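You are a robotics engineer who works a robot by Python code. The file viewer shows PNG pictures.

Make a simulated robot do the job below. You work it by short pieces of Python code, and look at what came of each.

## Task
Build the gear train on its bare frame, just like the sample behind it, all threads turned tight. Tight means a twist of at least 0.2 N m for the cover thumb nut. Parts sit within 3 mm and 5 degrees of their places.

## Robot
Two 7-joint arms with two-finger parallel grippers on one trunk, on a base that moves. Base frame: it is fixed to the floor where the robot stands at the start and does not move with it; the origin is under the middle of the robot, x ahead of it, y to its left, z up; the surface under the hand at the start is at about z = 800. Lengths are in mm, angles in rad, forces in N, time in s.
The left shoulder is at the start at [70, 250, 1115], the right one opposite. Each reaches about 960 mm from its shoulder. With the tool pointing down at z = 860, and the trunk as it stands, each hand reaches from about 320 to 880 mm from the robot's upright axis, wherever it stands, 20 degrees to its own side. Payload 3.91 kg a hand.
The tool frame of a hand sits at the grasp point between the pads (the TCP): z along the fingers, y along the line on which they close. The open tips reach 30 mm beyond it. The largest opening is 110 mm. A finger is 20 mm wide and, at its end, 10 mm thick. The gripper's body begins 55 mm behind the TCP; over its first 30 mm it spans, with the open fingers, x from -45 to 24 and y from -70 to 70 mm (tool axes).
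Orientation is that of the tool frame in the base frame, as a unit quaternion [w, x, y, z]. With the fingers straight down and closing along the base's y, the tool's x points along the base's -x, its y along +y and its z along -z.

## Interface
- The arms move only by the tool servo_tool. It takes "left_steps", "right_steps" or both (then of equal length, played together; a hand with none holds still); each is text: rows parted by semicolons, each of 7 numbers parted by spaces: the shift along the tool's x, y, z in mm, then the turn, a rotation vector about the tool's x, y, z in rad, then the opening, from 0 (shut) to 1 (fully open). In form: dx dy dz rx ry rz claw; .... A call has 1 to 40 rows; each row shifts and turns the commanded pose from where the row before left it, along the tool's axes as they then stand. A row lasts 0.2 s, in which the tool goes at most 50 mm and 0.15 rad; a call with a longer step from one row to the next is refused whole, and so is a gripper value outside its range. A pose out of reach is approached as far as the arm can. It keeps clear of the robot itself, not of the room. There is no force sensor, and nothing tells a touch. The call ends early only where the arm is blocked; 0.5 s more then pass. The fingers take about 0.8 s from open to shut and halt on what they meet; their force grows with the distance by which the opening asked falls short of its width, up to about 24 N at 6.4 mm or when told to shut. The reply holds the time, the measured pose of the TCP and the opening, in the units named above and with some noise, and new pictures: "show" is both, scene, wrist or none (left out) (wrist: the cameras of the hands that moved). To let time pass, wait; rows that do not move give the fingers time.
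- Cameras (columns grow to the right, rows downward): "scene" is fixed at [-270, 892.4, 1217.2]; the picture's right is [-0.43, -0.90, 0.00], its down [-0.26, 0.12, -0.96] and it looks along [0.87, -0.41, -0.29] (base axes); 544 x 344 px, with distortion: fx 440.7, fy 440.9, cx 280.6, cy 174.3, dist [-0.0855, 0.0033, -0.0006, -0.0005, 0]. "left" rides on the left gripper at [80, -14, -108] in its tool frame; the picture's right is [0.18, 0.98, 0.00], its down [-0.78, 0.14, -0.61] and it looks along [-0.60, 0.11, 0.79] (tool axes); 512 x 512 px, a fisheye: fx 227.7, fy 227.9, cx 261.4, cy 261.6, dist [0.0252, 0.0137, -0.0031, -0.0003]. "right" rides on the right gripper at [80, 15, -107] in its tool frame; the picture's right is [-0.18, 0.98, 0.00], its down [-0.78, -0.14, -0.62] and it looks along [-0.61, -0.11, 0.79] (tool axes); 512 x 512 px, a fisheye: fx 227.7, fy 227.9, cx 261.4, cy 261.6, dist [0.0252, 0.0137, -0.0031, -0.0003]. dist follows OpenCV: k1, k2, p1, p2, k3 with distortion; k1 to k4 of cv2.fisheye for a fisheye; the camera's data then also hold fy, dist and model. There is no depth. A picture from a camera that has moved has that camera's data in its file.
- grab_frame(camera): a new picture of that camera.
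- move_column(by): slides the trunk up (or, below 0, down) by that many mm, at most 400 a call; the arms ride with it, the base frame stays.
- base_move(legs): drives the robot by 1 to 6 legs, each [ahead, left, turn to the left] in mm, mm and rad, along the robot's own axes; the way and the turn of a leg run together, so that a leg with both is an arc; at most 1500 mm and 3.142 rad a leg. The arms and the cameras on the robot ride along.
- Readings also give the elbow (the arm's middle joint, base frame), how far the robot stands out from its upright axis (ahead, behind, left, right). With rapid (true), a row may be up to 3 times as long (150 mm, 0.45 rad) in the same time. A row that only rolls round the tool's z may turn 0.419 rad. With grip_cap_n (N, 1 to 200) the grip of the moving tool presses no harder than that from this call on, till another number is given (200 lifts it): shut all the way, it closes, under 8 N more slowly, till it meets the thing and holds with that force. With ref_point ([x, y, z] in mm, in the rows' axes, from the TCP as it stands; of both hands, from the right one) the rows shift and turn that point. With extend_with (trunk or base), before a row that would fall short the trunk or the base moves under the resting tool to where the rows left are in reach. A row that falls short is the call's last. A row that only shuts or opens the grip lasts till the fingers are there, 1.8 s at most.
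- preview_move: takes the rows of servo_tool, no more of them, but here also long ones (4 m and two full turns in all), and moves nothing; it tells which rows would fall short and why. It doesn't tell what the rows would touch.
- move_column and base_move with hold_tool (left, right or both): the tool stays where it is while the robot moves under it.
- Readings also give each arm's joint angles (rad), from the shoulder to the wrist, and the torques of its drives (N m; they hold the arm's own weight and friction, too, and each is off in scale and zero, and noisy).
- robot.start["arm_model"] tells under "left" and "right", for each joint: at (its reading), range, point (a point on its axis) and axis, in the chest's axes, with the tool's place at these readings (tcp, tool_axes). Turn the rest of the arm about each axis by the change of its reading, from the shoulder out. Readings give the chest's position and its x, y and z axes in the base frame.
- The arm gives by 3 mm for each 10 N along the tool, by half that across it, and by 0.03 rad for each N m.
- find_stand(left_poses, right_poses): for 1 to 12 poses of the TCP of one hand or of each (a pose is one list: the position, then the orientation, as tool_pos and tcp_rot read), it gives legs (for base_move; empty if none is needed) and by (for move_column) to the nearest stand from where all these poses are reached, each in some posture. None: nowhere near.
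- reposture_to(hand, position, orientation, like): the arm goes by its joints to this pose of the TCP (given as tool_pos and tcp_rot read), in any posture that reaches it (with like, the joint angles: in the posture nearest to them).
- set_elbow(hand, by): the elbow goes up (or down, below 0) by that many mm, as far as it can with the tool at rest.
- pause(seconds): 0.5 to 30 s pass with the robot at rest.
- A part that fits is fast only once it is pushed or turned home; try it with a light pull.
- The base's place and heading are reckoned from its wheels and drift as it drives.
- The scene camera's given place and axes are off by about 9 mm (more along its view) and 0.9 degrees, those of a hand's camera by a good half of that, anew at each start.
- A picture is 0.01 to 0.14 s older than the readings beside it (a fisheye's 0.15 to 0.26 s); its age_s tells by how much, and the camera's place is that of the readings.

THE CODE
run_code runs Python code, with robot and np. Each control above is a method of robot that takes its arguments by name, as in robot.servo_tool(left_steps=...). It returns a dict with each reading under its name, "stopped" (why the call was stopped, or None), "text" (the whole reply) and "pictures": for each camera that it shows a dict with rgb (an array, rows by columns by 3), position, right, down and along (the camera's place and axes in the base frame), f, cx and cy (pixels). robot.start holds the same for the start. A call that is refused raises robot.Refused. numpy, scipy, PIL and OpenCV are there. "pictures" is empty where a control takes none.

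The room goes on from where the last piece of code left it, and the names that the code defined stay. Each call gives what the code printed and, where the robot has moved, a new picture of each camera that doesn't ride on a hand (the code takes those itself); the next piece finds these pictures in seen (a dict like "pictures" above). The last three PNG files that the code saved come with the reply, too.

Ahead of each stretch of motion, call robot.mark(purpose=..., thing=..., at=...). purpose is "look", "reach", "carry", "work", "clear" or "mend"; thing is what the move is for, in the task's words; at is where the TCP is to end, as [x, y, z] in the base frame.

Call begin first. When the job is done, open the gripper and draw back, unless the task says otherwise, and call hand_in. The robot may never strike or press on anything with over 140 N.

Request:
begin()

```text
The code runs in /workdir/runs/start0.
t: 0.0
left_tool_pos: [444.4, 468.1, 1120.9]
left_tcp_rot: [-0.001, 0.0, 1.0, 0.0]
left_grip_width: 109.9
left_joint angles: [1.93, 1.384, -1.421, 1.927, 1.826, -2.012, 0.606]
left_joint torques: [12.19, -6.47, 8.82, -1.92, -0.07, -0.15, 0.05]
left_elbow: [156.6, 638.4, 1151.6]
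right_tool_pos: [577.1, 26.8, 1129.4]
right_tcp_rot: [-0.001, 0.0, 1.0, -0.001]
right_grip_width: 109.9
right_joint angles: [1.71, 0.168, -1.213, 1.426, -1.484, 1.965, -1.841]
right_joint torques: [23.17, 1.79, 8.57, -0.37, -0.01, 0.18, -0.11]
right_elbow: [462.4, -298.4, 1177.6]
trunk travel left (down, up): [-550.0, 390.0]
robot x, y, heading: [1.4, -0.3, 0.001]
stands out: [626.0, 290.0, 714.0, 374.0]
chest position: [3.3, 1.8, 1114.3]
chest axes: [[1.0, 0.0, -0.0036], [0.0, 1.0, -0.0018], [0.0036, 0.0018, 1.0]]
at 0 s; pictures: scene
```

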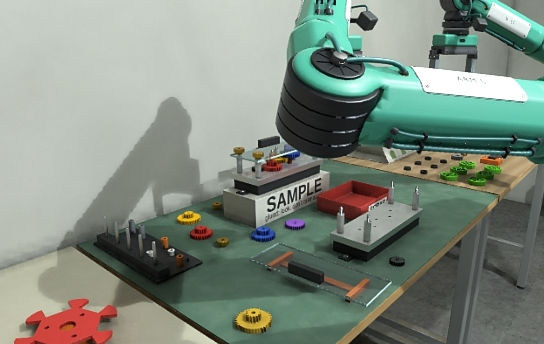

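```python
from PIL import Image
import json
print(robot.start.keys())
print(json.dumps(robot.start['arm_model'],default=str)[:3000])
for c in ['scene','left','right']:
    r=robot.grab_frame(camera=c)
    p=r['pictures'][c]
    print(c,{k:v for k,v in p.items() if k!='rgb'})
    im=Image.fromarray(p['rgb'])
    im.resize((im.width*2 if c!='scene' else im.width*3,im.height*2 if c!='scene' else im.height*3),Image.LANCZOS).save(c+'.png')
```

```text
dict_keys(['stopped', 'text', 't', 'left_tool_pos', 'left_tcp_rot', 'left_grip_width', 'left_joint angles', 'left_joint torques', 'left_elbow', 'right_tool_pos', 'right_tcp_rot', 'right_grip_width', 'right_joint angles', 'right_joint torques', 'right_elbow', 'trunk travel left (down, up)', 'robot x, y, heading', 'stands out', 'chest position', 'chest axes', 'pictures', 'arm_model'])
{"left": {"at": [1.93068, 1.38387, -1.42035, 1.92684, 1.82492, -2.01306, 0.60545], "range": [[-1.15192, 2.96706], [-0.40143, 2.56563], [-2.56563, 2.56563], [0.03491, 2.51327], [-2.86234, 2.86234], [-2.00713, 2.00713], [-3.00197, 3.00197]], "point": [[66.0, 172.4, 0.9], [66.0, 248.0, 1.0], [86.8, 365.9, 9.2], [152.6, 637.3, 37.9], [249.5, 593.3, 93.6], [435.8, 463.6, 202.0], [436.2, 463.8, 147.0]], "axis": [[0.0, -1.0, -0.0018], [-0.3555, -0.0017, 0.9347], [-0.1737, -0.9824, -0.0679], [0.4892, -0.0263, -0.8718], [-0.7406, 0.5155, -0.4311], [-0.5689, -0.8224, -0.0061], [-0.0064, -0.0031, 1.0]], "slides": [false, false, false, false, false, false, false], "tcp": [437.0, 464.2, 12.0], "tool_axes": [[-1.0, -0.0002, -0.0064], [-0.0003, 1.0, 0.0031], [0.0064, 0.0031, -1.0]]}, "right": {"at": [1.7106, 0.16738, -1.21231, 1.42524, -1.48388, 1.96489, -1.8415], "range": [[-1.15192, 2.96706], [-0.40143, 2.56563], [-2.56563, 2.56563], [0.03491, 2.51327], [-2.86234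, 2.86234], [-2.00713, 2.00713], [-3.00197, 3.00197]], "point": [[66.0, -176.4, 0.3], [66.0, -252.0, 0.1], [183.1, -272.1, 17.0], [458.5, -300.3, 63.7], [506.4, -201.1, 111.4], [568.0, 22.5, 208.9], [568.3, 22.7, 153.9]], "axis": [[0.0, -1.0, -0.0018], [0.1428, 0.0018, -0.9897], [0.9759, -0.1669, 0.1405], [-0.1916, -0.3477, 0.9178], [0.2447, 0.8887, 0.3877], [-0.9635, 0.2676, -0.0052], [0.0061, 0.0025, -1.0]], "slides": [false, false, false, false, false, false, false], "tcp": [569.2, 23.0, 18.9], "tool_axes": [[-1.0, 0.0001, -0.0061], [0.0001, 1.0, 0.0025], [0.0061, 0.0025, -1.0]]}}
scene {'position': array([-270. ,  892.4, 1217.2]), 'right': array([-0.4262, -0.9046,  0.    ]), 'down': array([-0.261 ,  0.123 , -0.9575]), 'along': array([ 0.8662, -0.4081, -0.2885]), 'f': 440.7, 'cx': 280.6, 'cy': 174.3, 'fy': 440.9, 'dist': array([-0.0855,  0.0033, -0.0006, -0.0005,  0.    ]), 'model': 'radial', 'age_s': 0.072}
left {'position': array([ 364.3,  451.1, 1228.7]), 'right': array([-1.787e-01,  9.840e-01,  5.000e-04]), 'down': array([0.7761, 0.1407, 0.6147]), 'along': array([ 0.6048,  0.1102, -0.7888]), 'f': 227.7, 'cx': 261.4, 'cy': 261.6, 'fy': 227.9, 'dist': array([ 0.0252,  0.0137, -0.0031, -0.0003]), 'model': 'fisheye', 'age_s': 0.205}
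right {'position': array([ 497.1,   41.7, 1236.5]), 'right': array([1.780e-01, 9.841e-01, 9.000e-04]), 'down': array([ 0.7759, -0.1409,  0.6148]), 'along': array([ 0.6052, -0.1087, -0.7886]), 'f': 227.7, 'cx': 261.4, 'cy': 261.6, 'fy': 227.9, 'dist': array([ 0.0252,  0.0137, -0.0031, -0.0003]), 'model': 'fisheye', 'age_s': 0.195}
at 0 s; pictures: scene.png, left.png, right.png
```

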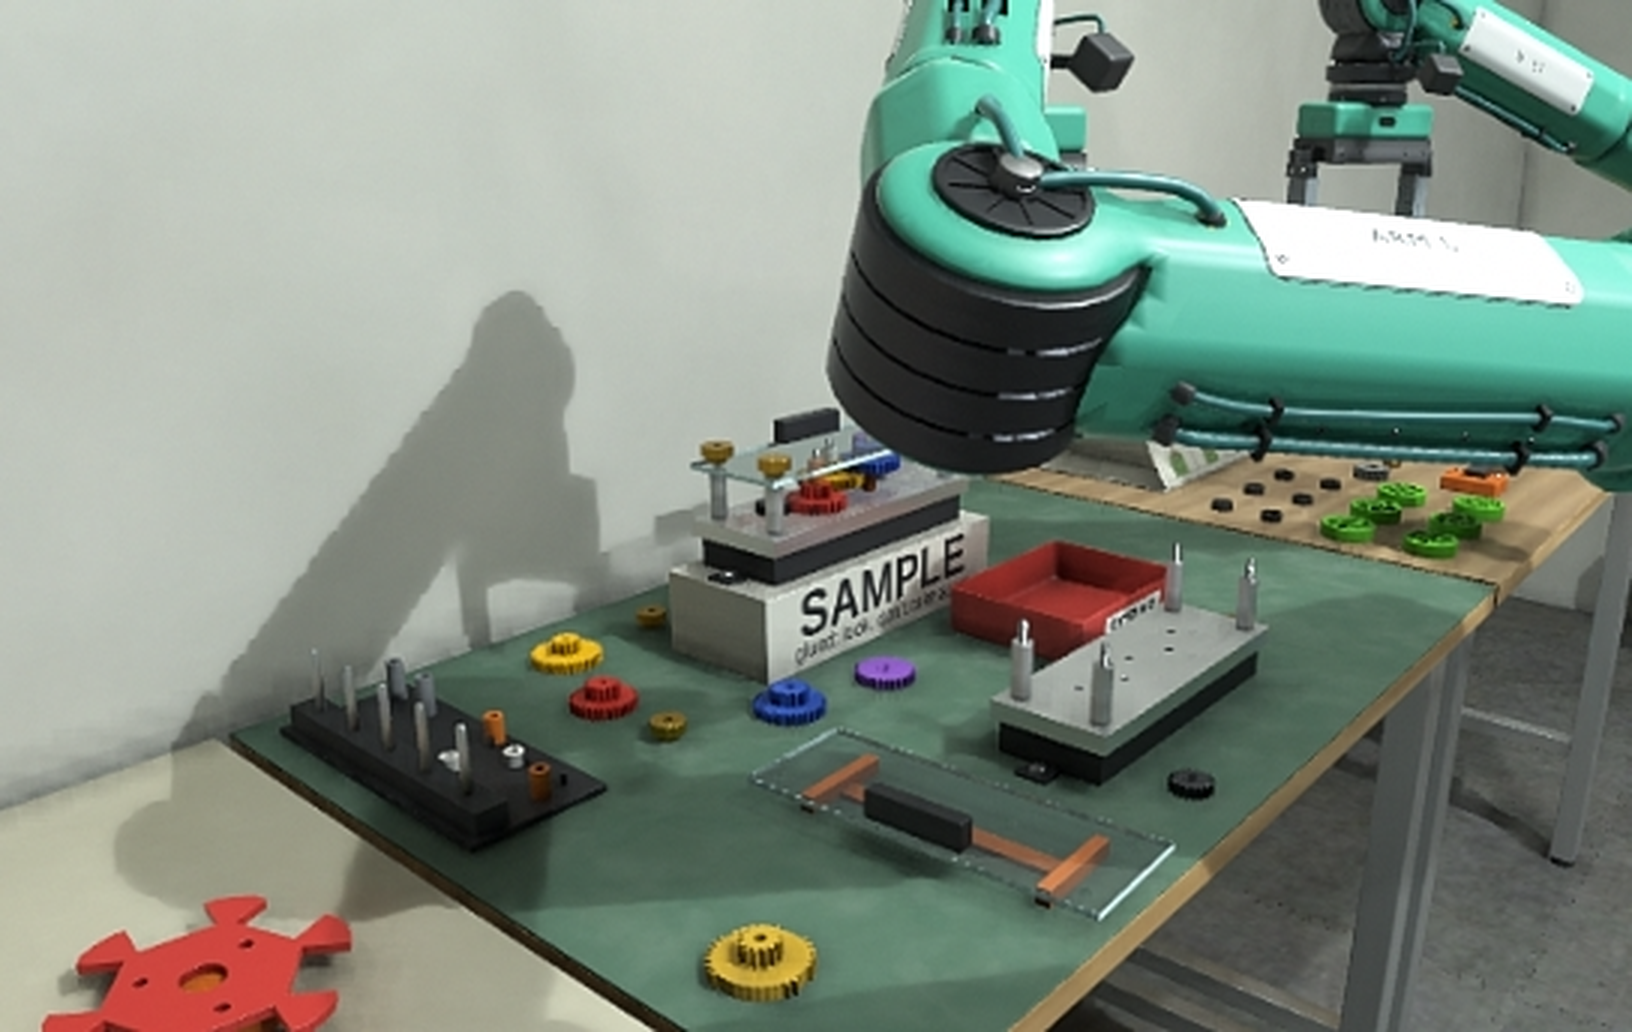

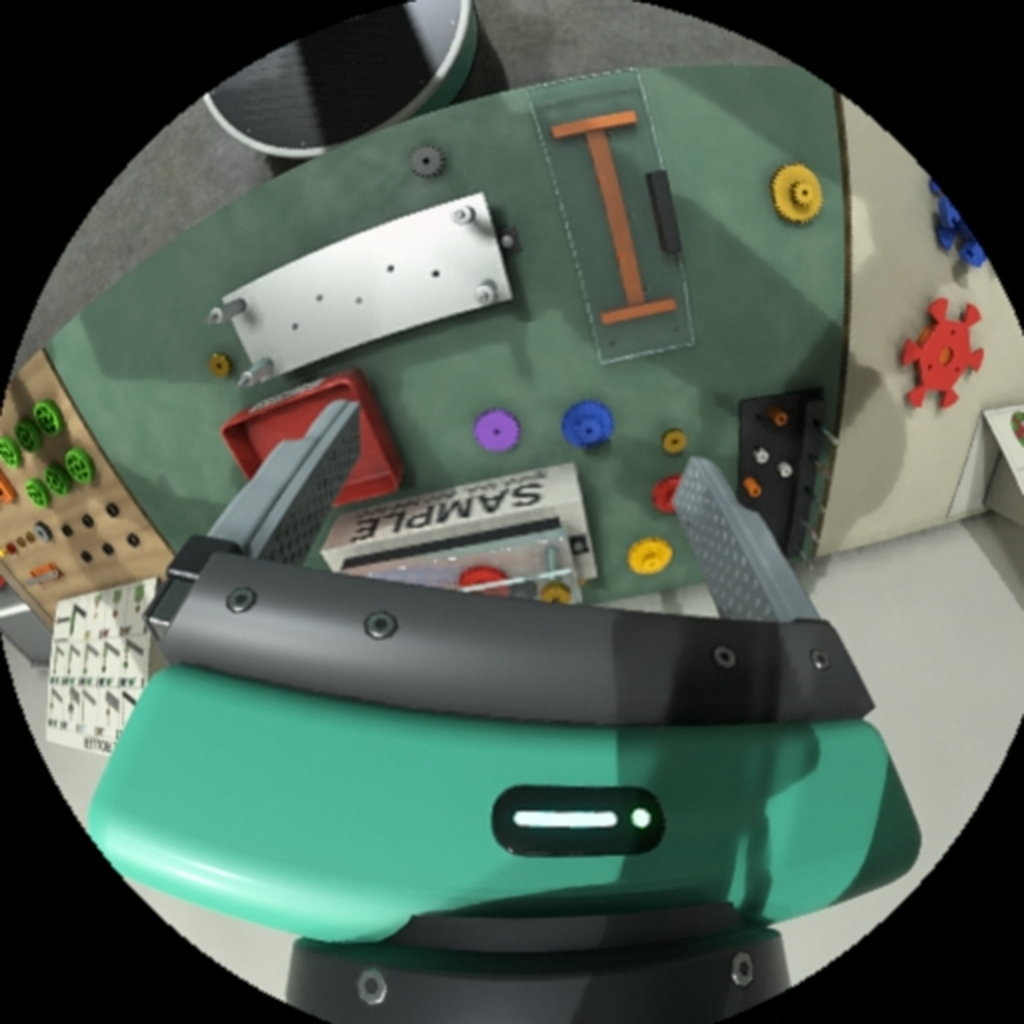

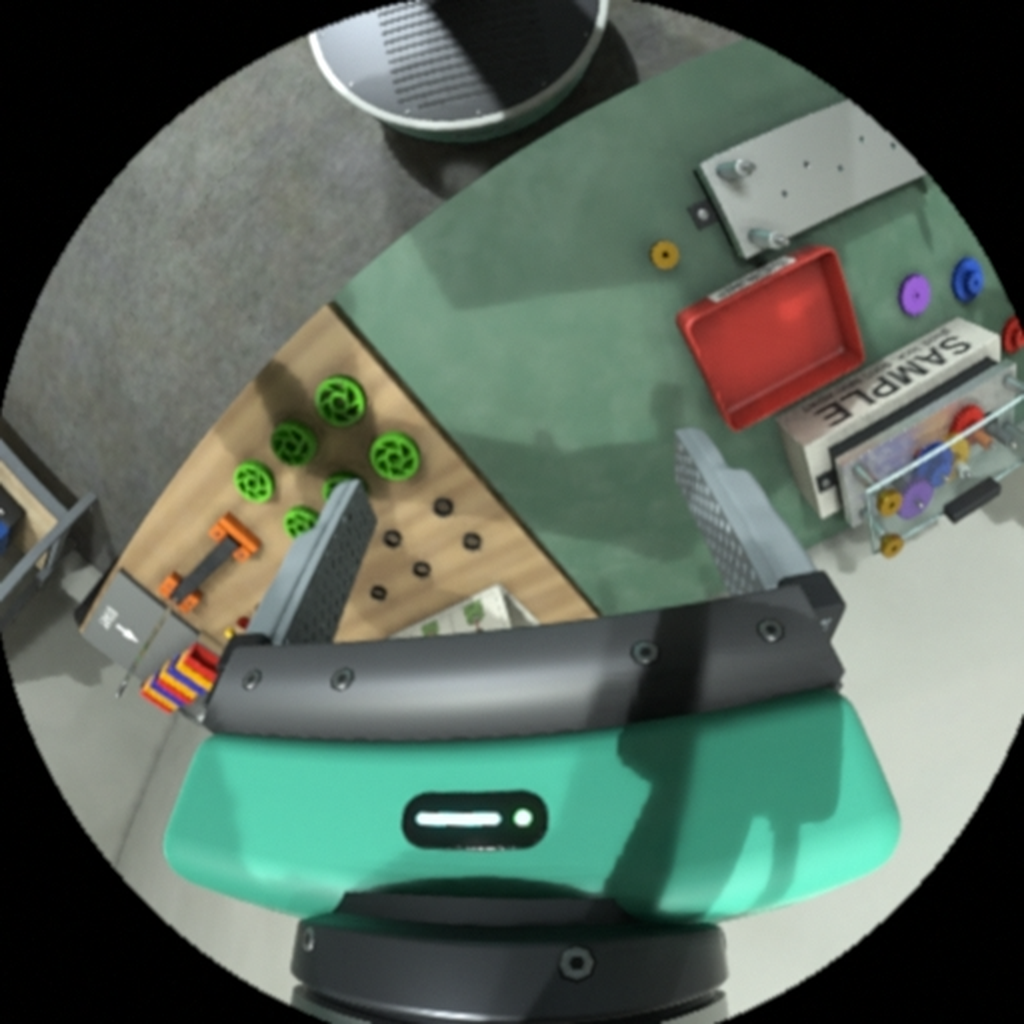

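```python
import cv2, pickle, time
from scipy.spatial.transform import Rotation as Rot
np.set_printoptions(precision=2,suppress=True,linewidth=160)
def camR(p): return np.array([p['right'],p['down'],p['along']],float)
def proj(p,X):
    X=np.asarray(X,float); sh=X.shape[:-1]
    c=(X.reshape(-1,3)-p['position'])@camR(p).T
    d=p['dist']
    if p['model']=='fisheye':
        r=np.hypot(c[:,0],c[:,1]); th=np.arctan2(r,c[:,2])
        td=th*(1+d[0]*th**2+d[1]*th**4+d[2]*th**6+d[3]*th**8)
        s=td/np.maximum(r,1e-9); x=c[:,0]*s;y=c[:,1]*s
    else:
        x=c[:,0]/c[:,2];y=c[:,1]/c[:,2];r2=x*x+y*y
        k=1+d[0]*r2+d[1]*r2**2+d[4]*r2**3
        x,y=x*k+2*d[2]*x*y+d[3]*(r2+2*x*x), y*k+d[2]*(r2+2*y*y)+2*d[3]*x*y
    return np.stack([x*p['f']+p['cx'],y*p['fy']+p['cy']],-1).reshape(*sh,2)
def ray(p,uv):
    uv=np.asarray(uv,float).reshape(-1,2); d=p['dist']
    x=(uv[:,0]-p['cx'])/p['f'];y=(uv[:,1]-p['cy'])/p['fy']
    if p['model']=='fisheye':
        td=np.hypot(x,y);th=td.copy()
        for i in range(30): th=td/(1+d[0]*th**2+d[1]*th**4+d[2]*th**6+d[3]*th**8)
        s=np.sin(th)/np.maximum(td,1e-9)
        c=np.stack([x*s,y*s,np.cos(th)],-1)
    else:
        K=np.array([[p['f'],0,p['cx']],[0,p['fy'],p['cy']],[0,0,1]])
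        n=cv2.undistortPoints(uv.reshape(-1,1,2),K,np.array(d)).reshape(-1,2)
        c=np.c_[n,np.ones(len(n))];c/=np.linalg.norm(c,axis=1)[:,None]
    return c@camR(p)
def onz(p,uv,z):
    r=ray(p,uv);t=(z-p['position'][2])/r[:,2]
    o=p['position']+r*t[:,None]
    return o[0] if len(o)==1 else o
def tri(obs):
    A=np.zeros((3,3));b=np.zeros(3)
    for p,uv in obs:
        r=ray(p,uv)[0];M=np.eye(3)-np.outer(r,r);A+=M;b+=M@p['position']
    X=np.linalg.solve(A,b)
    return X,[proj(p,X)-np.array(uv) for p,uv in obs]
def grab(c,n=4):
    ps=[robot.grab_frame(camera=c) for i in range(n)]
    p=dict(ps[-1]['pictures'][c])
    p['rgb']=np.mean([q['pictures'][c]['rgb'].astype(np.float32) for q in ps],0)
    for k in ['position','right','down','along']:
        p[k]=np.mean([np.array(q['pictures'][c][k]) for q in ps],0)
    if c in('left','right'):
        p['tcp']=np.mean([q[c+'_tool_pos'] for q in ps],0) if c+'_tool_pos' in ps[0] else None
        p['q']=ps[-1].get(c+'_tcp_rot')
    p['cam']=c
    return p
def sv(a,name): Image.fromarray(np.clip(a,0,255).astype(np.uint8)).save(name+'.png')
def ortho(p,z,x0,x1,y0,y1,s=2,grid=50,name=None,gain=1):
    # picture: up = +x, left = +y
    xs=np.arange(x1,x0,-1/s);ys=np.arange(y1,y0,-1/s)
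    Y,X=np.meshgrid(ys,xs)
    uv=proj(p,np.stack([X,Y,np.full_like(X,z)],-1)).astype(np.float32)
    im=np.clip(cv2.remap(p['rgb'].astype(np.float32),uv[...,0],uv[...,1],cv2.INTER_CUBIC)*gain,0,255).astype(np.uint8).copy()
    if grid:
        for x in np.arange(np.ceil(x0/grid)*grid,x1,grid):
            r=int(round((x1-x)*s));cv2.line(im,(0,r),(12,r),(255,255,0),1);cv2.putText(im,str(int(x)),(14,r+4),0,0.4,(255,255,0),1)
            for y in np.arange(np.ceil(y0/grid)*grid,y1,grid):
                c=int(round((y1-y)*s));cv2.drawMarker(im,(c,r),(255,255,0),0,5,1)
        for y in np.arange(np.ceil(y0/grid)*grid,y1,grid):
            c=int(round((y1-y)*s));cv2.putText(im,str(int(y)),(c-12,12),0,0.4,(255,255,0),1)
    if name: sv(im,name)
    return im
def crop(p,u0,v0,u1,v1,s=6,name=None,gain=1,ticks=10,gam=1):
    M=np.array([[s,0,-u0*s],[0,s,-v0*s]],float)
    im=cv2.warpAffine(p['rgb'].astype(np.float32),M,(int((u1-u0)*s),int((v1-v0)*s)),flags=cv2.INTER_CUBIC)
    im=(255*(np.clip(im*gain,0,255)/255)**gam).astype(np.uint8).copy()
    if ticks:
        for u in range(int(np.ceil(u0/ticks)*ticks),int(u1),ticks):
            c=int((u-u0)*s);cv2.line(im,(c,0),(c,6),(255,255,0),1);cv2.putText(im,str(u),(c-12,18),0,0.35,(255,255,0),1)
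        for v in range(int(np.ceil(v0/ticks)*ticks),int(v1),ticks):
            r=int((v-v0)*s);cv2.line(im,(0,r),(6,r),(255,255,0),1);cv2.putText(im,str(v),(8,r+4),0,0.35,(255,255,0),1)
    if name: sv(im,name)
    return im
S0=grab('scene',10);L0=grab('left',10);R0=grab('right',10)
r=robot.grab_frame(camera='left');print(r.keys(), r['text'])
ortho(L0,800,180,800,50,850,1.8,name='a')
crop(S0,200,120,350,230,9,name='b')
crop(S0,80,190,230,300,9,name='c')
```

```text
dict_keys(['stopped', 'text', 'taken', 'pictures']) taken
at 0 s; pictures: a.png, b.png, c.png
```

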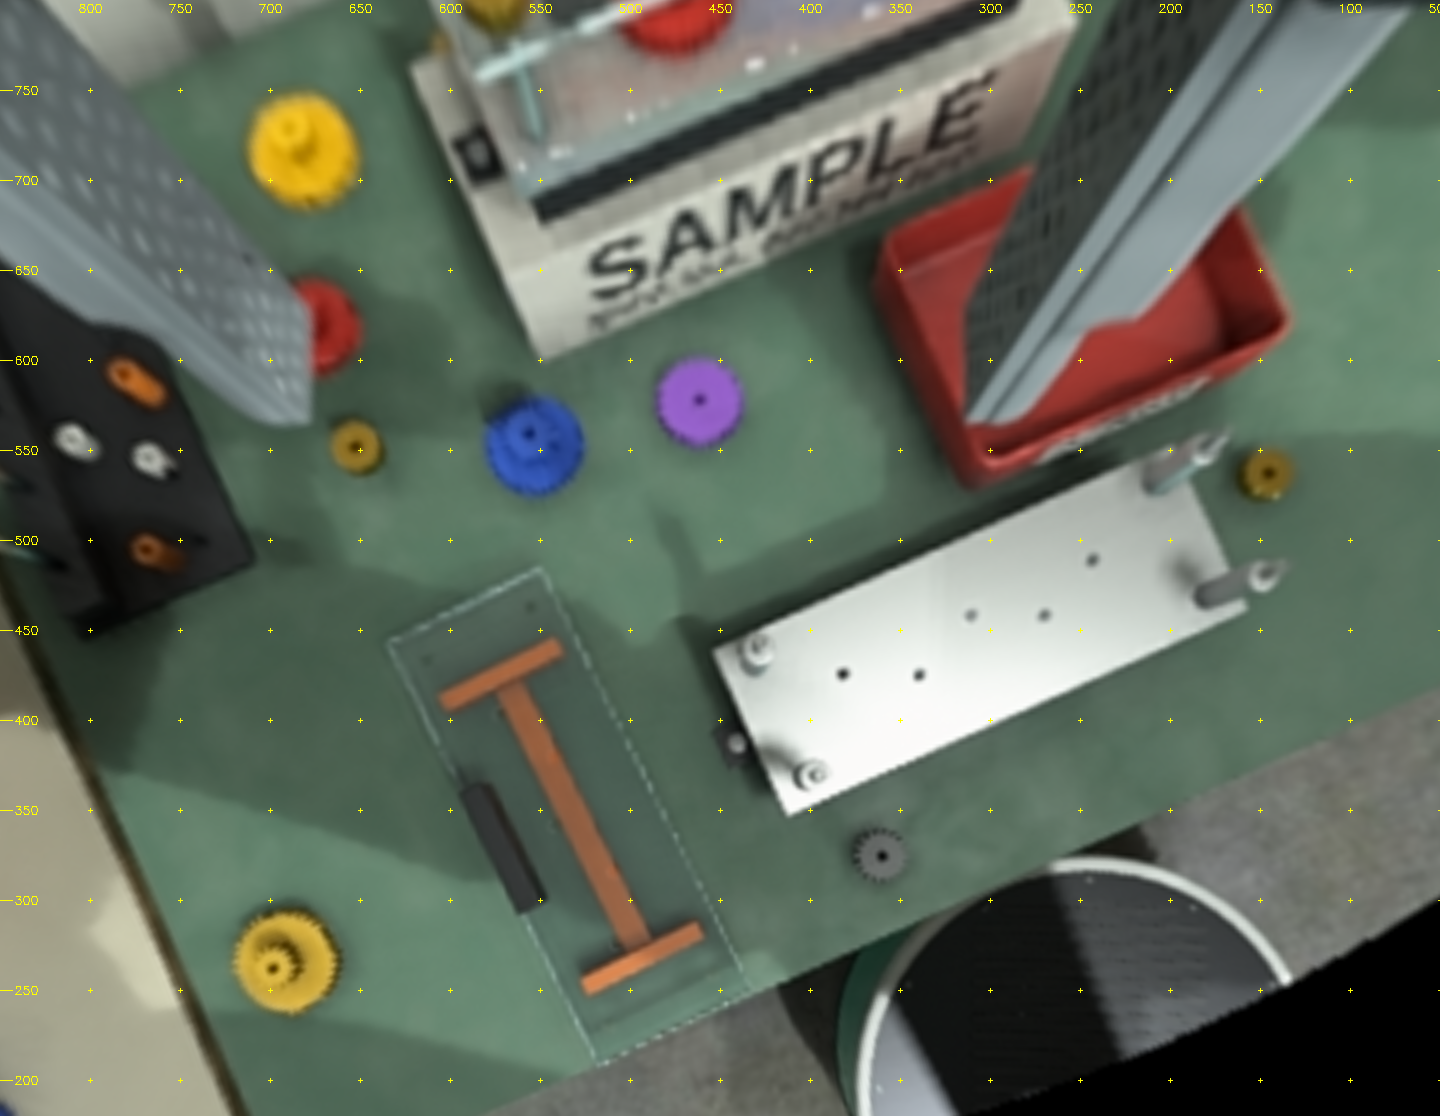

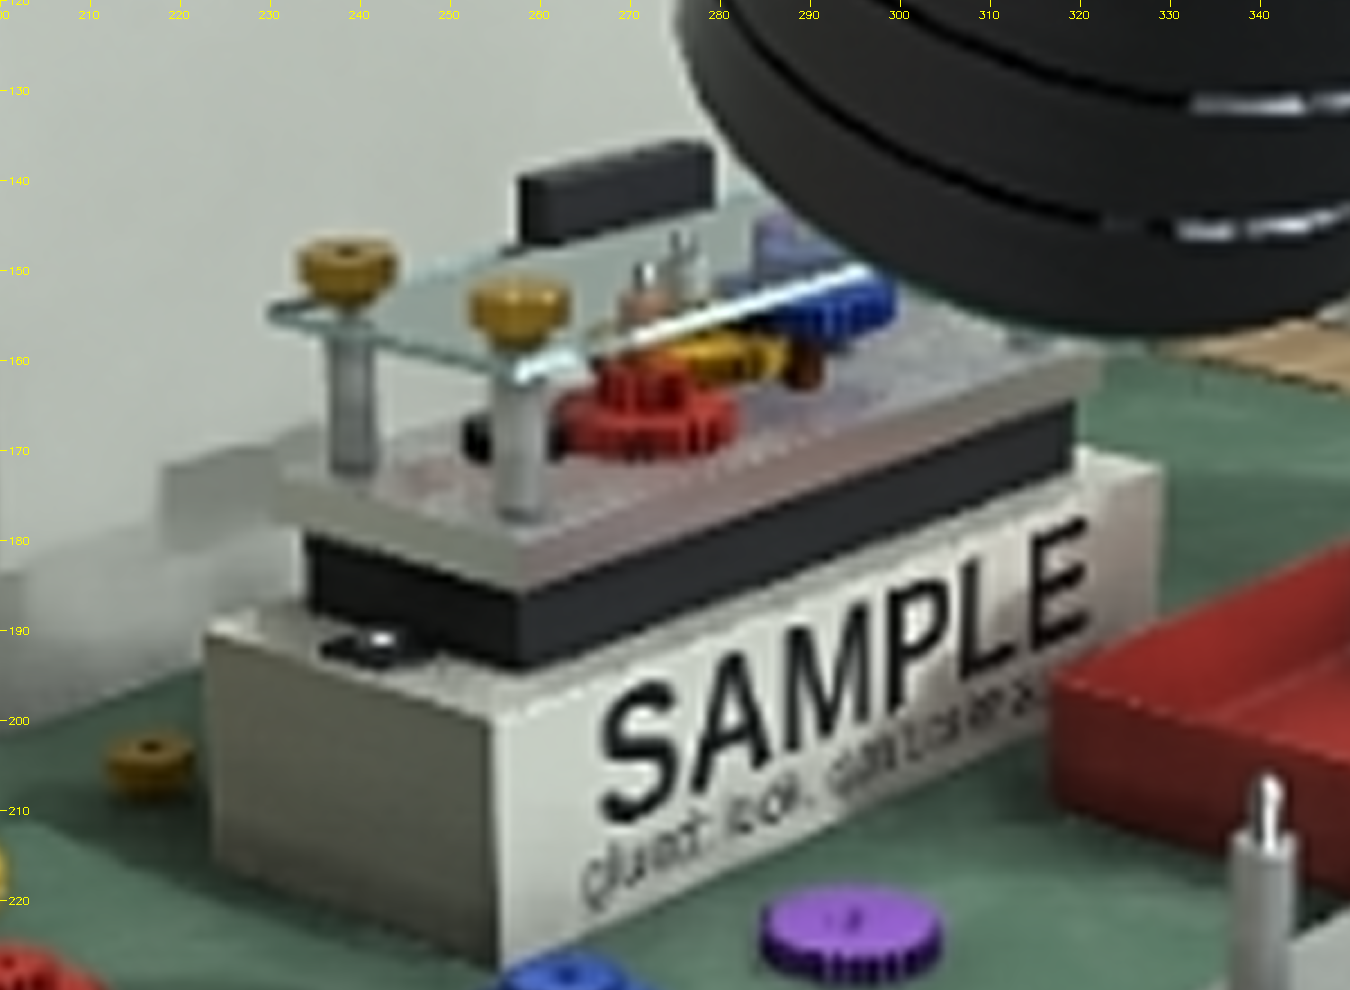

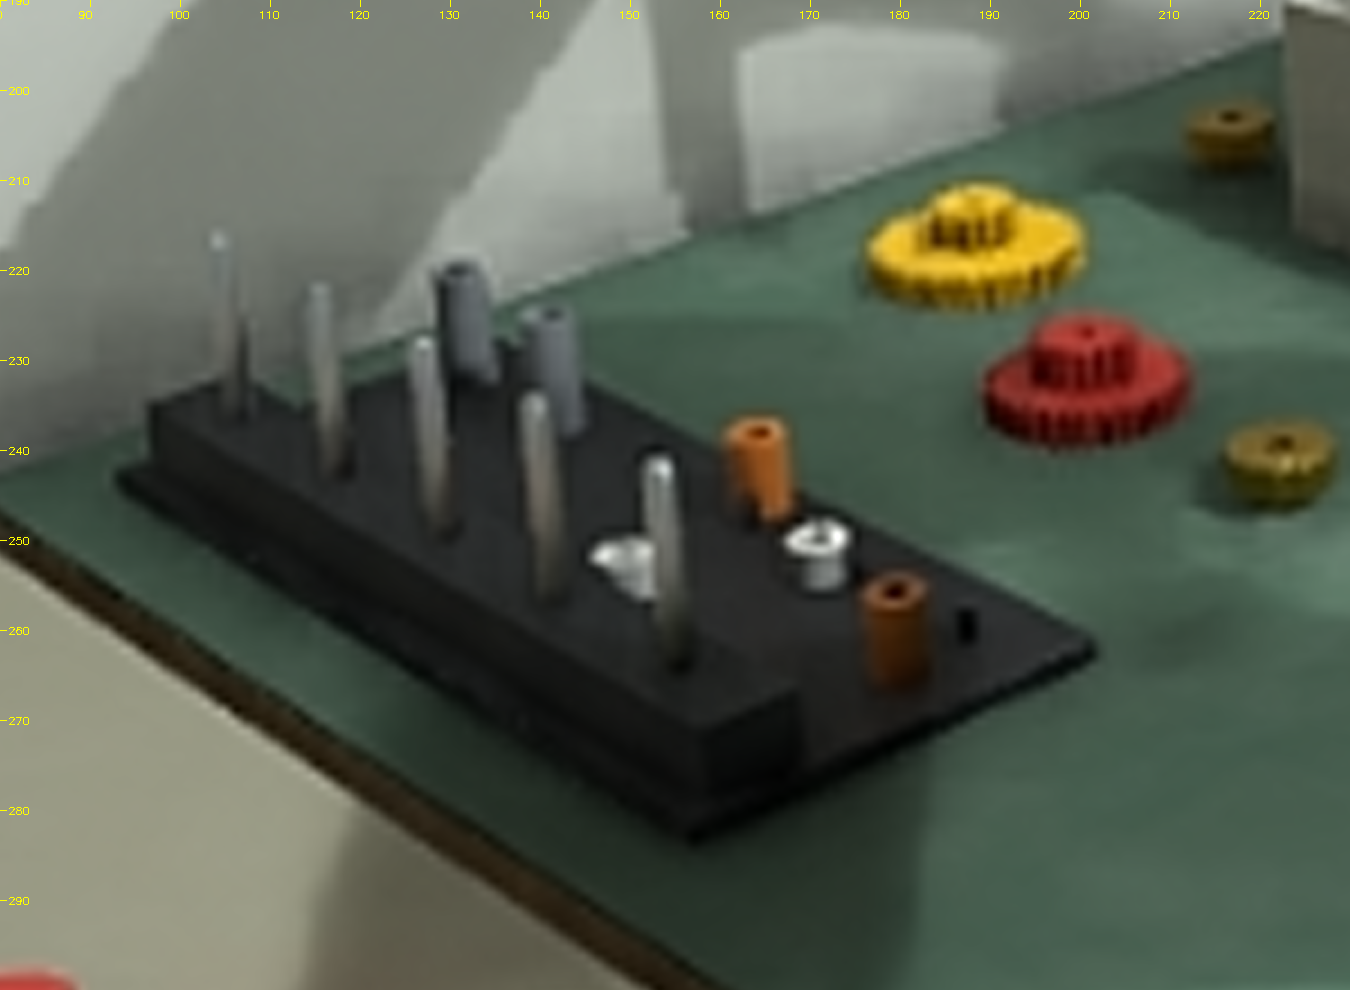

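```python
crop(R0,390,150,512,300,9,name='a')
crop(S0,240,190,440,330,7,name='b')
ortho(R0,800,300,900,-150,600,1.8,name='c')
```

```text
at 0 s; pictures: a.png, b.png, c.png
```

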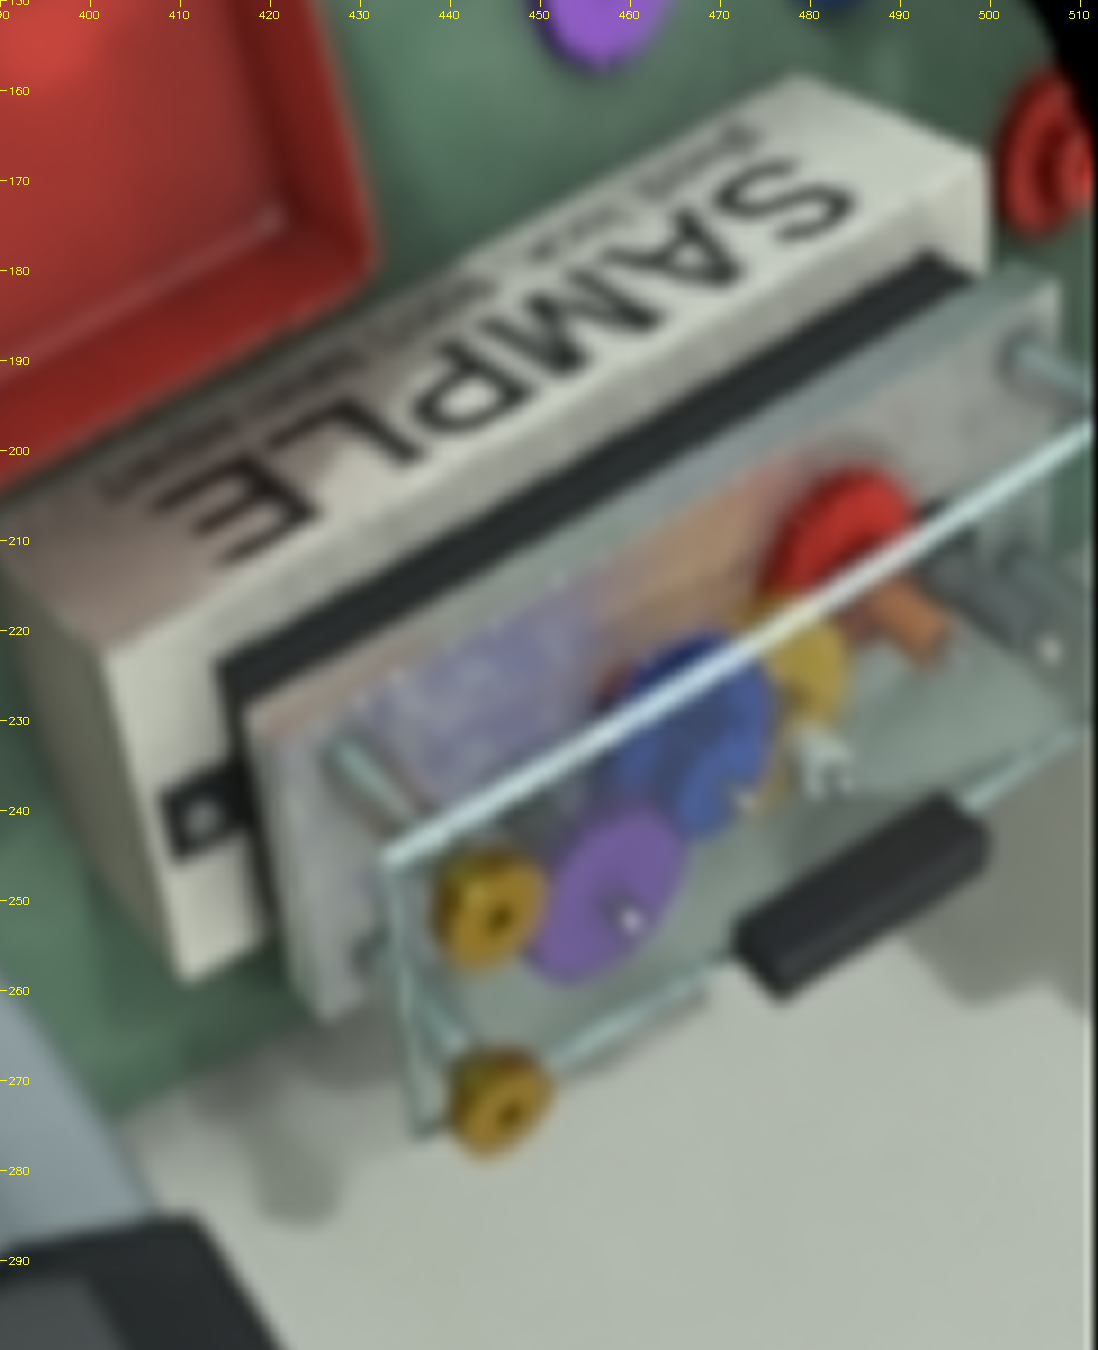

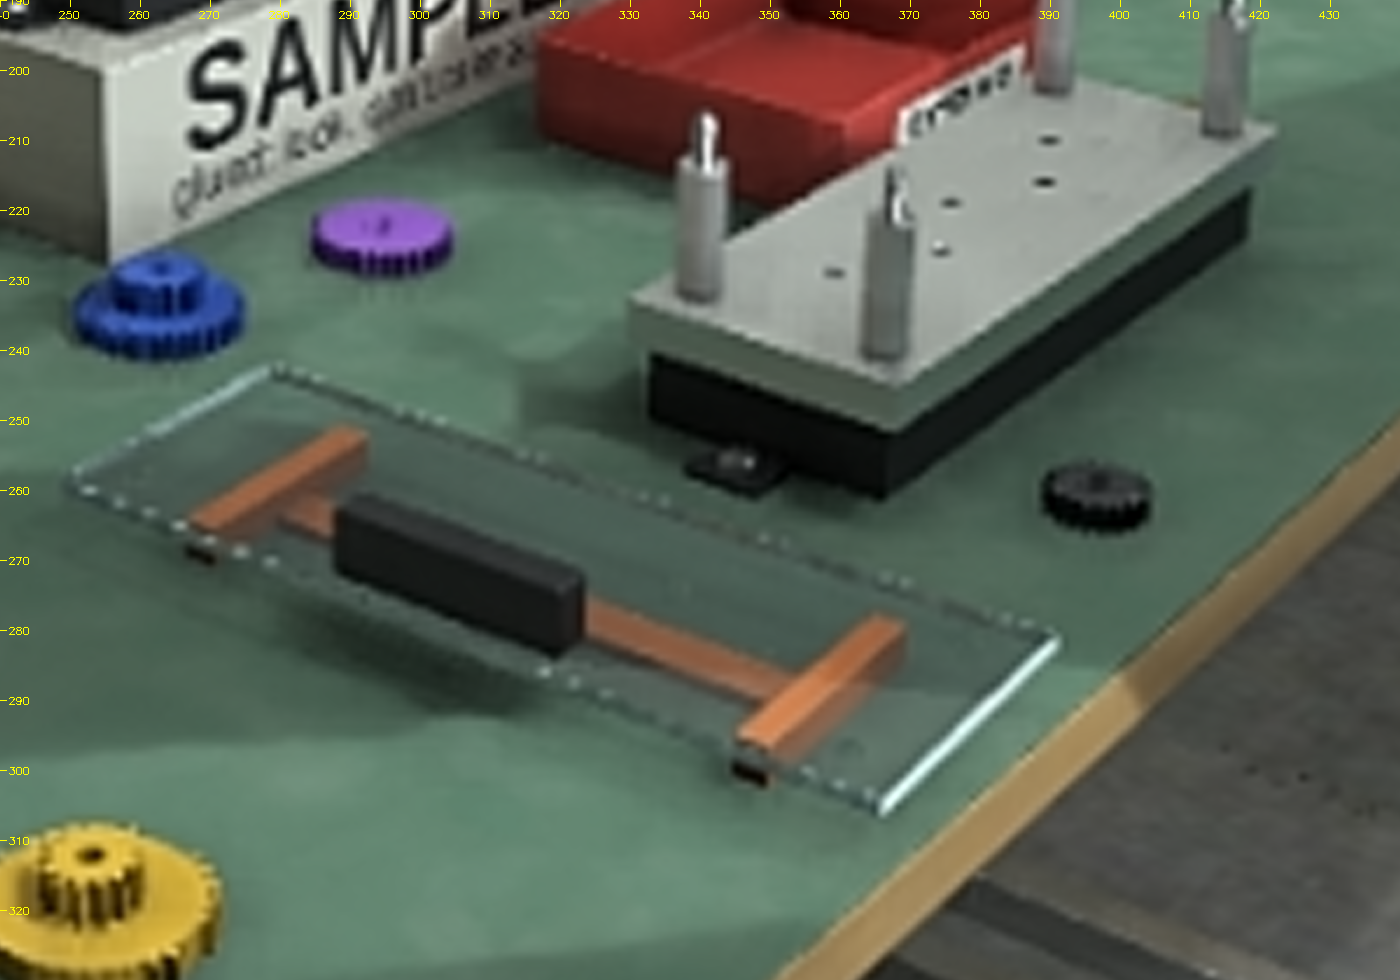

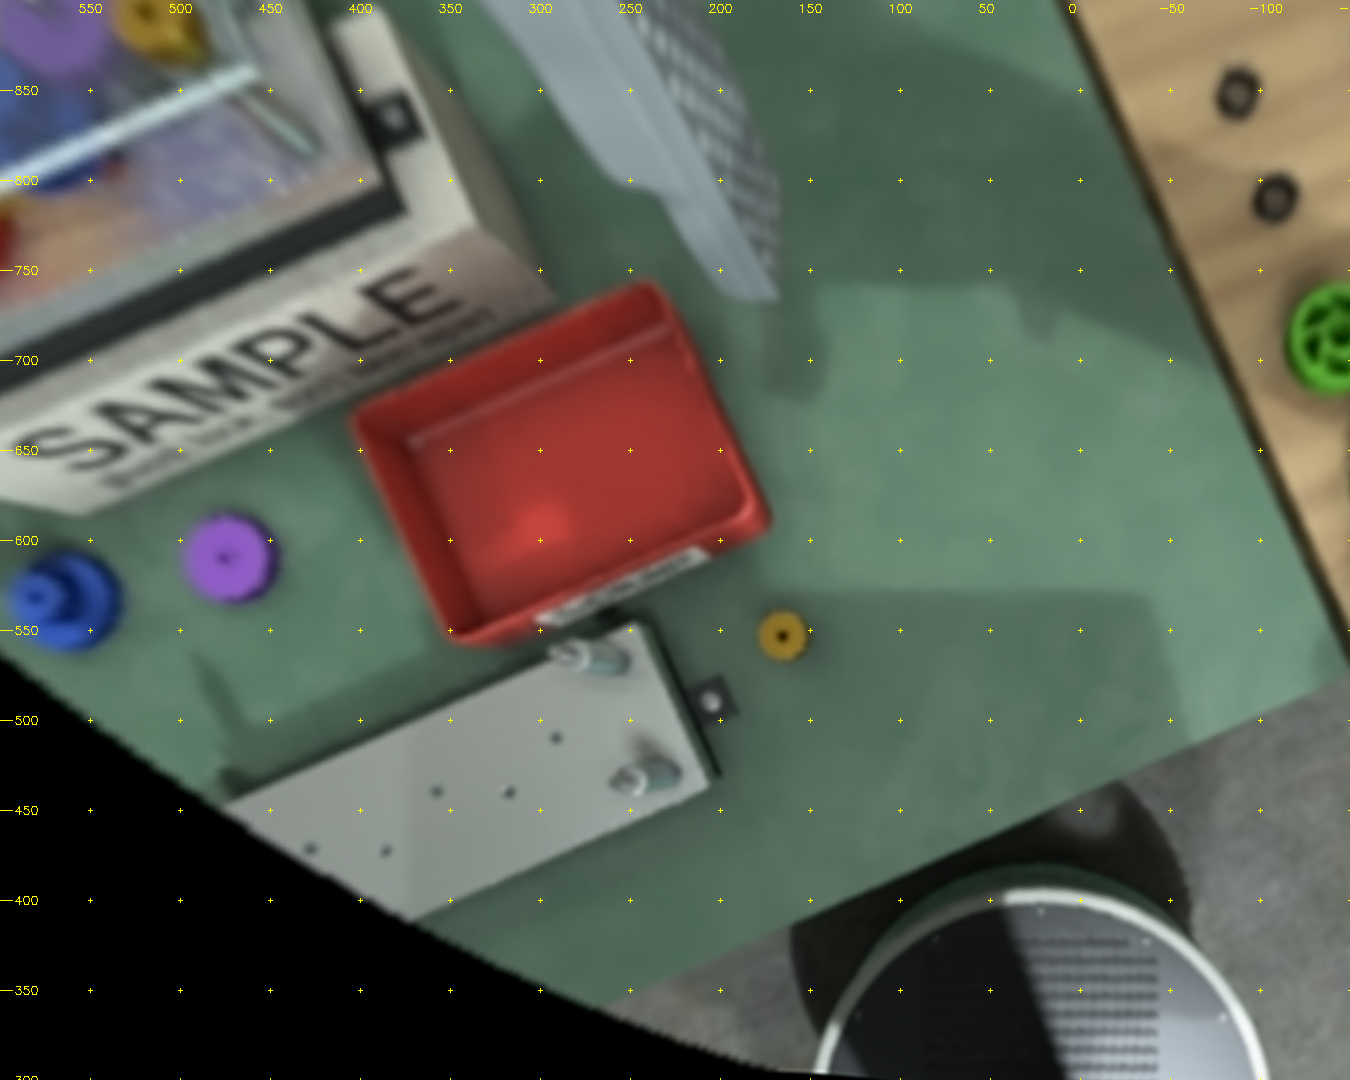

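```python
for c in ['left','right']:
    for i in range(5):
        r=robot.grab_frame(camera=c);p=r['pictures'][c]
        print(c,p['position'],np.round(np.array(p['right'])*1000,1),np.round(np.array(p['along'])*1000,1),p['age_s'])
print(robot.start['pictures'].keys(), robot.start['left_tool_pos'],robot.start['left_tcp_rot'])
for nm,uv,z in [('pin1',(153,241),865),('pin5',(104,216),865),('pin1b',(155,264),815),('pin5b',(106.5,236),815),('nut3',(217,203),815),('nut2',(222.5,239),815),('yel1',(188,212),820),('gray',(131,220),835),('rackc',(157,283),800),('rackc2',(93,244),800),('rackc3',(202,263),800),('blk',(397,259),810),('yel2',(253,312),820)]:
    print(nm,onz(S0,uv,z))
crop(R0,330,115,420,165,12,name='a')
crop(L0,110,170,200,220,12,name='b')
```

```text
left [ 364.3  451.1 1228.7] [-178.7  984.     0.5] [ 604.8  110.2 -788.8] 0.205
left [ 364.3  451.1 1228.7] [-178.7  984.     0.5] [ 604.8  110.2 -788.8] 0.205
left [ 364.3  451.1 1228.7] [-178.7  984.     0.5] [ 604.8  110.2 -788.8] 0.205
left [ 364.3  451.1 1228.7] [-178.7  984.     0.5] [ 604.8  110.2 -788.8] 0.205
left [ 364.3  451.1 1228.7] [-178.7  984.     0.5] [ 604.8  110.2 -788.8] 0.205
right [ 497.1   41.7 1236.5] [178.  984.1   0.9] [ 605.2 -108.7 -788.6] 0.195
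right [ 497.1   41.7 1236.5] [178.  984.1   0.9] [ 605.2 -108.7 -788.6] 0.195
right [ 497.1   41.7 1236.5] [178.  984.1   0.9] [ 605.2 -108.7 -788.6] 0.195
right [ 497.1   41.7 1236.5] [178.  984.1   0.9] [ 605.2 -108.7 -788.6] 0.195
right [ 497.1   41.7 1236.5] [178.  984.1   0.9] [ 605.2 -108.7 -788.6] 0.195
dict_keys(['scene', 'right', 'left']) [444.4, 468.1, 1120.9] [-0.001, 0.0, 1.0, 0.0]
pin1 [500.3  791.11 865.  ]
pin5 [668.96 866.   865.  ]
pin1b [504.84 791.1  815.  ]
pin5b [677.12 866.04 815.  ]
nut3 [773.74 583.83 815.  ]
nut2 [557.92 639.25 815.  ]
yel1 [730.3 671.  820. ]
gray [698.09 809.01 835.  ]
rackc [459.15 797.01 800.  ]
rackc2 [680.63 895.89 800.  ]
rackc3 [499.57 701.38 800.  ]
blk [332.53 355.36 810.  ]
yel2 [275.54 682.35 820.  ]
at 0 s; pictures: a.png, b.png
```

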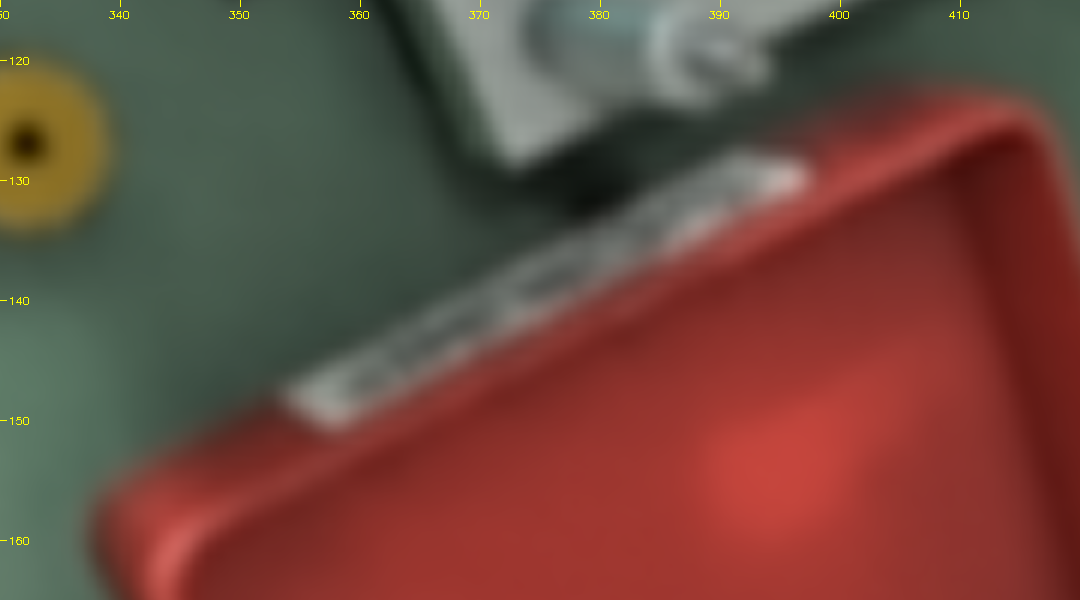

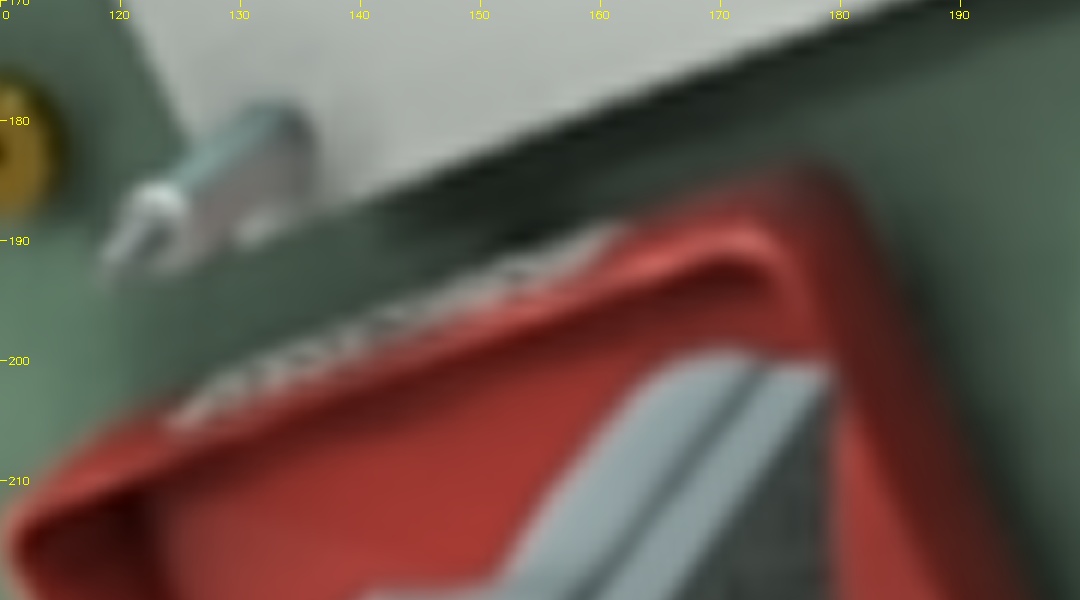

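```python
print({k:v for k,v in robot.start['pictures']['left'].items() if k!='rgb'})
a=onz(S0,(80,243),800);b=onz(S0,(223,194),800);print(a,b,np.degrees(np.arctan2(*(a-b)[[0,1]])))
a=onz(S0,(351,330),800);b=onz(S0,(497,195),800);print(a,b,np.degrees(np.arctan2(*(a-b)[[0,1]])))
TH=np.radians(23.3)
def uvz(X):
    X=np.asarray(X,float);c,s=np.cos(TH),np.sin(TH)
    return np.stack([X[...,0]*c+X[...,1]*s,-X[...,0]*s+X[...,1]*c,X[...,2]],-1)
def xyz(U):
    U=np.asarray(U,float);c,s=np.cos(TH),np.sin(TH)
    return np.stack([U[...,0]*c-U[...,1]*s,U[...,0]*s+U[...,1]*c,U[...,2]],-1)
for nm,uv,z in [('wall',(80,243),800),('wall',(223,194),800),('flb',(255.5,228),800),('blb',(224,216),800),('flt',(255,199),870),('blt',(222.5,189.5),870),('frt',(329,171.5),870),('nut3',(217,203),815),('edge',(351,330),800),('edge',(497,195),800),('pin5',(106.5,236),815)]:
    print(nm,uvz(onz(S0,uv,z)))
for z in [940,950,960,970,980]:
    print(z,uvz(onz(S0,(238.5,147.5),z)),uvz(onz(S0,(257.7,152),z)),uvz(onz(S0,(260,140),z)))
# arm model
AM=robot.start['arm_model']
def fk(side,q):
    m=AM[side];R=np.eye(3);t=np.zeros(3);pts=[]
    for i in range(7):
        ax=np.array(m['axis'][i]);ax=ax/np.linalg.norm(ax);pt=np.array(m['point'][i])
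        pts.append(R@pt+t)
        Ri=Rot.from_rotvec(ax*(q[i]-m['at'][i])).as_matrix()
        t=R@(pt-Ri@pt)+t;R=R@Ri
    return R@np.array(m['tcp'])+t,R@np.array(m['tool_axes']).T,pts
def Rdown(psi):
    c,s=np.cos(psi),np.sin(psi)
    return np.array([[-c,-s,0],[-s,c,0],[0,0,-1.]]).T
def quat(R):
    x,y,z,w=Rot.from_matrix(R).as_quat();return [float(w),float(x),float(y),float(z)]
def q2R(q): return Rot.from_quat([q[1],q[2],q[3],q[0]]).as_matrix()
poses=[]
for U,ps in [((961,533,885),23),((934,332,835),23),((547,194,890),23),((547,55,890),23),((526,396,850),113),((513,531,835),23),((440,206,835),23)]:
    poses.append([float(v) for v in xyz(U)]+quat(Rdown(np.radians(ps))))
print(robot.find_stand(left_poses=poses)['text'])
```

```text
{'position': array([ 364.3,  451.1, 1228.7]), 'right': array([-0.18,  0.98,  0.  ]), 'down': array([0.78, 0.14, 0.61]), 'along': array([ 0.6 ,  0.11, -0.79]), 'f': 227.7, 'cx': 261.4, 'cy': 261.6, 'fy': 227.9, 'dist': array([ 0.03,  0.01, -0.  , -0.  ]), 'model': 'fisheye', 'age_s': 0.205}
[697.62 922.29 800.  ] [876.12 534.59 800.  ] -24.72247700327827
[194.92 555.01 800.  ] [ 527.39 -175.51  800.  ] -24.47097613397817
wall [1005.53  571.14  800.  ]
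wall [1016.13  144.45  800.  ]
flb [777.72 253.99 800.  ]
blb [888.7  253.53 800.  ]
flt [781.77 249.8  870.  ]
blt [889.36 254.26 870.  ]
frt [784.81 -46.79 870.  ]
nut3 [941.57 230.17 815.  ]
edge [398.56 432.65 800.  ]
edge [ 414.96 -369.81  800.  ]
pin5 [964.45 527.58 815.  ]
940 [968.68 123.09 940.  ] [893.39 125.09 940.  ] [991.18  15.31 940.  ]
950 [937.52 152.07 950.  ] [864.95 154.   950.  ] [959.21  48.17 950.  ]
960 [906.36 181.05 960.  ] [836.5  182.91 960.  ] [927.24  81.04 960.  ]
970 [875.21 210.03 970.  ] [808.06 211.82 970.  ] [895.27 113.91 970.  ]
980 [844.05 239.01 980.  ] [779.62 240.72 980.  ] [863.3  146.78 980.  ]
legs: [[225.0, 225.0, 0.0]]
by: 200.0
at 0 s; pictures: scene
```

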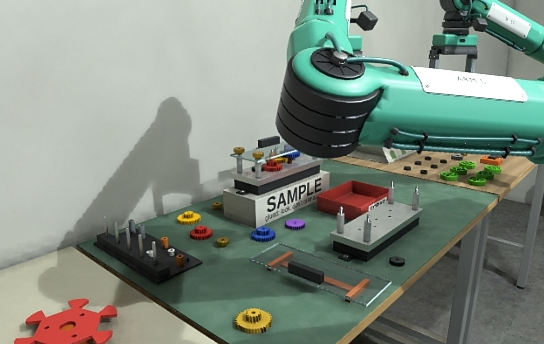

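```python
TH=np.radians(24.5)
robot.mark(purpose='reach',thing='stand at the table with the parts rack and the frame in reach',at=[459,663,1121])
r=robot.base_move(legs=[[15,195,0]])
print(r['text'])
ST=r
S1=grab('scene',8);L1=grab('left',8);R1=grab('right',8)
print(L1['position'],R1['position'])
crop(L1,0,0,512,360,2.6,name='a',ticks=50);crop(R1,0,0,512,360,2.6,name='b',ticks=50)
crop(S1,200,115,350,230,9,name='c')
```

```text
t: 1.7
left_tool_pos: [458.1, 666.8, 1123.0]
left_tcp_rot: [-0.002, -0.001, 1.0, 0.001]
left_grip_width: 109.9
left_joint angles: [1.932, 1.381, -1.419, 1.929, 1.827, -2.014, 0.609]
left_joint torques: [11.45, -5.18, 8.16, -2.43, -0.18, -0.08, 0.08]
left_elbow: [171.4, 841.7, 1148.8]
right_tool_pos: [593.3, 226.1, 1130.8]
right_tcp_rot: [0.0, -0.001, 1.0, 0.001]
right_grip_width: 109.9
right_joint angles: [1.71, 0.171, -1.211, 1.428, -1.482, 1.967, -1.841]
right_joint torques: [23.82, 0.1, 8.77, -0.36, -0.09, 0.04, -0.1]
right_elbow: [478.6, -99.0, 1176.5]
trunk travel left (down, up): [-550.0, 390.0]
robot x, y, heading: [15.7, 201.7, 0.005]
stands out: [626.0, 290.0, 712.0, 378.0]
chest position: [18.6, 201.2, 1114.8]
chest axes: [[1.0, 0.002, -0.0035], [-0.002, 1.0, 0.0002], [0.0035, -0.0002, 1.0]]
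[ 378.   651.7 1230.6] [ 512.8  240.3 1237.4]
at 2 s; pictures: scene, a.png, b.png, c.png
```

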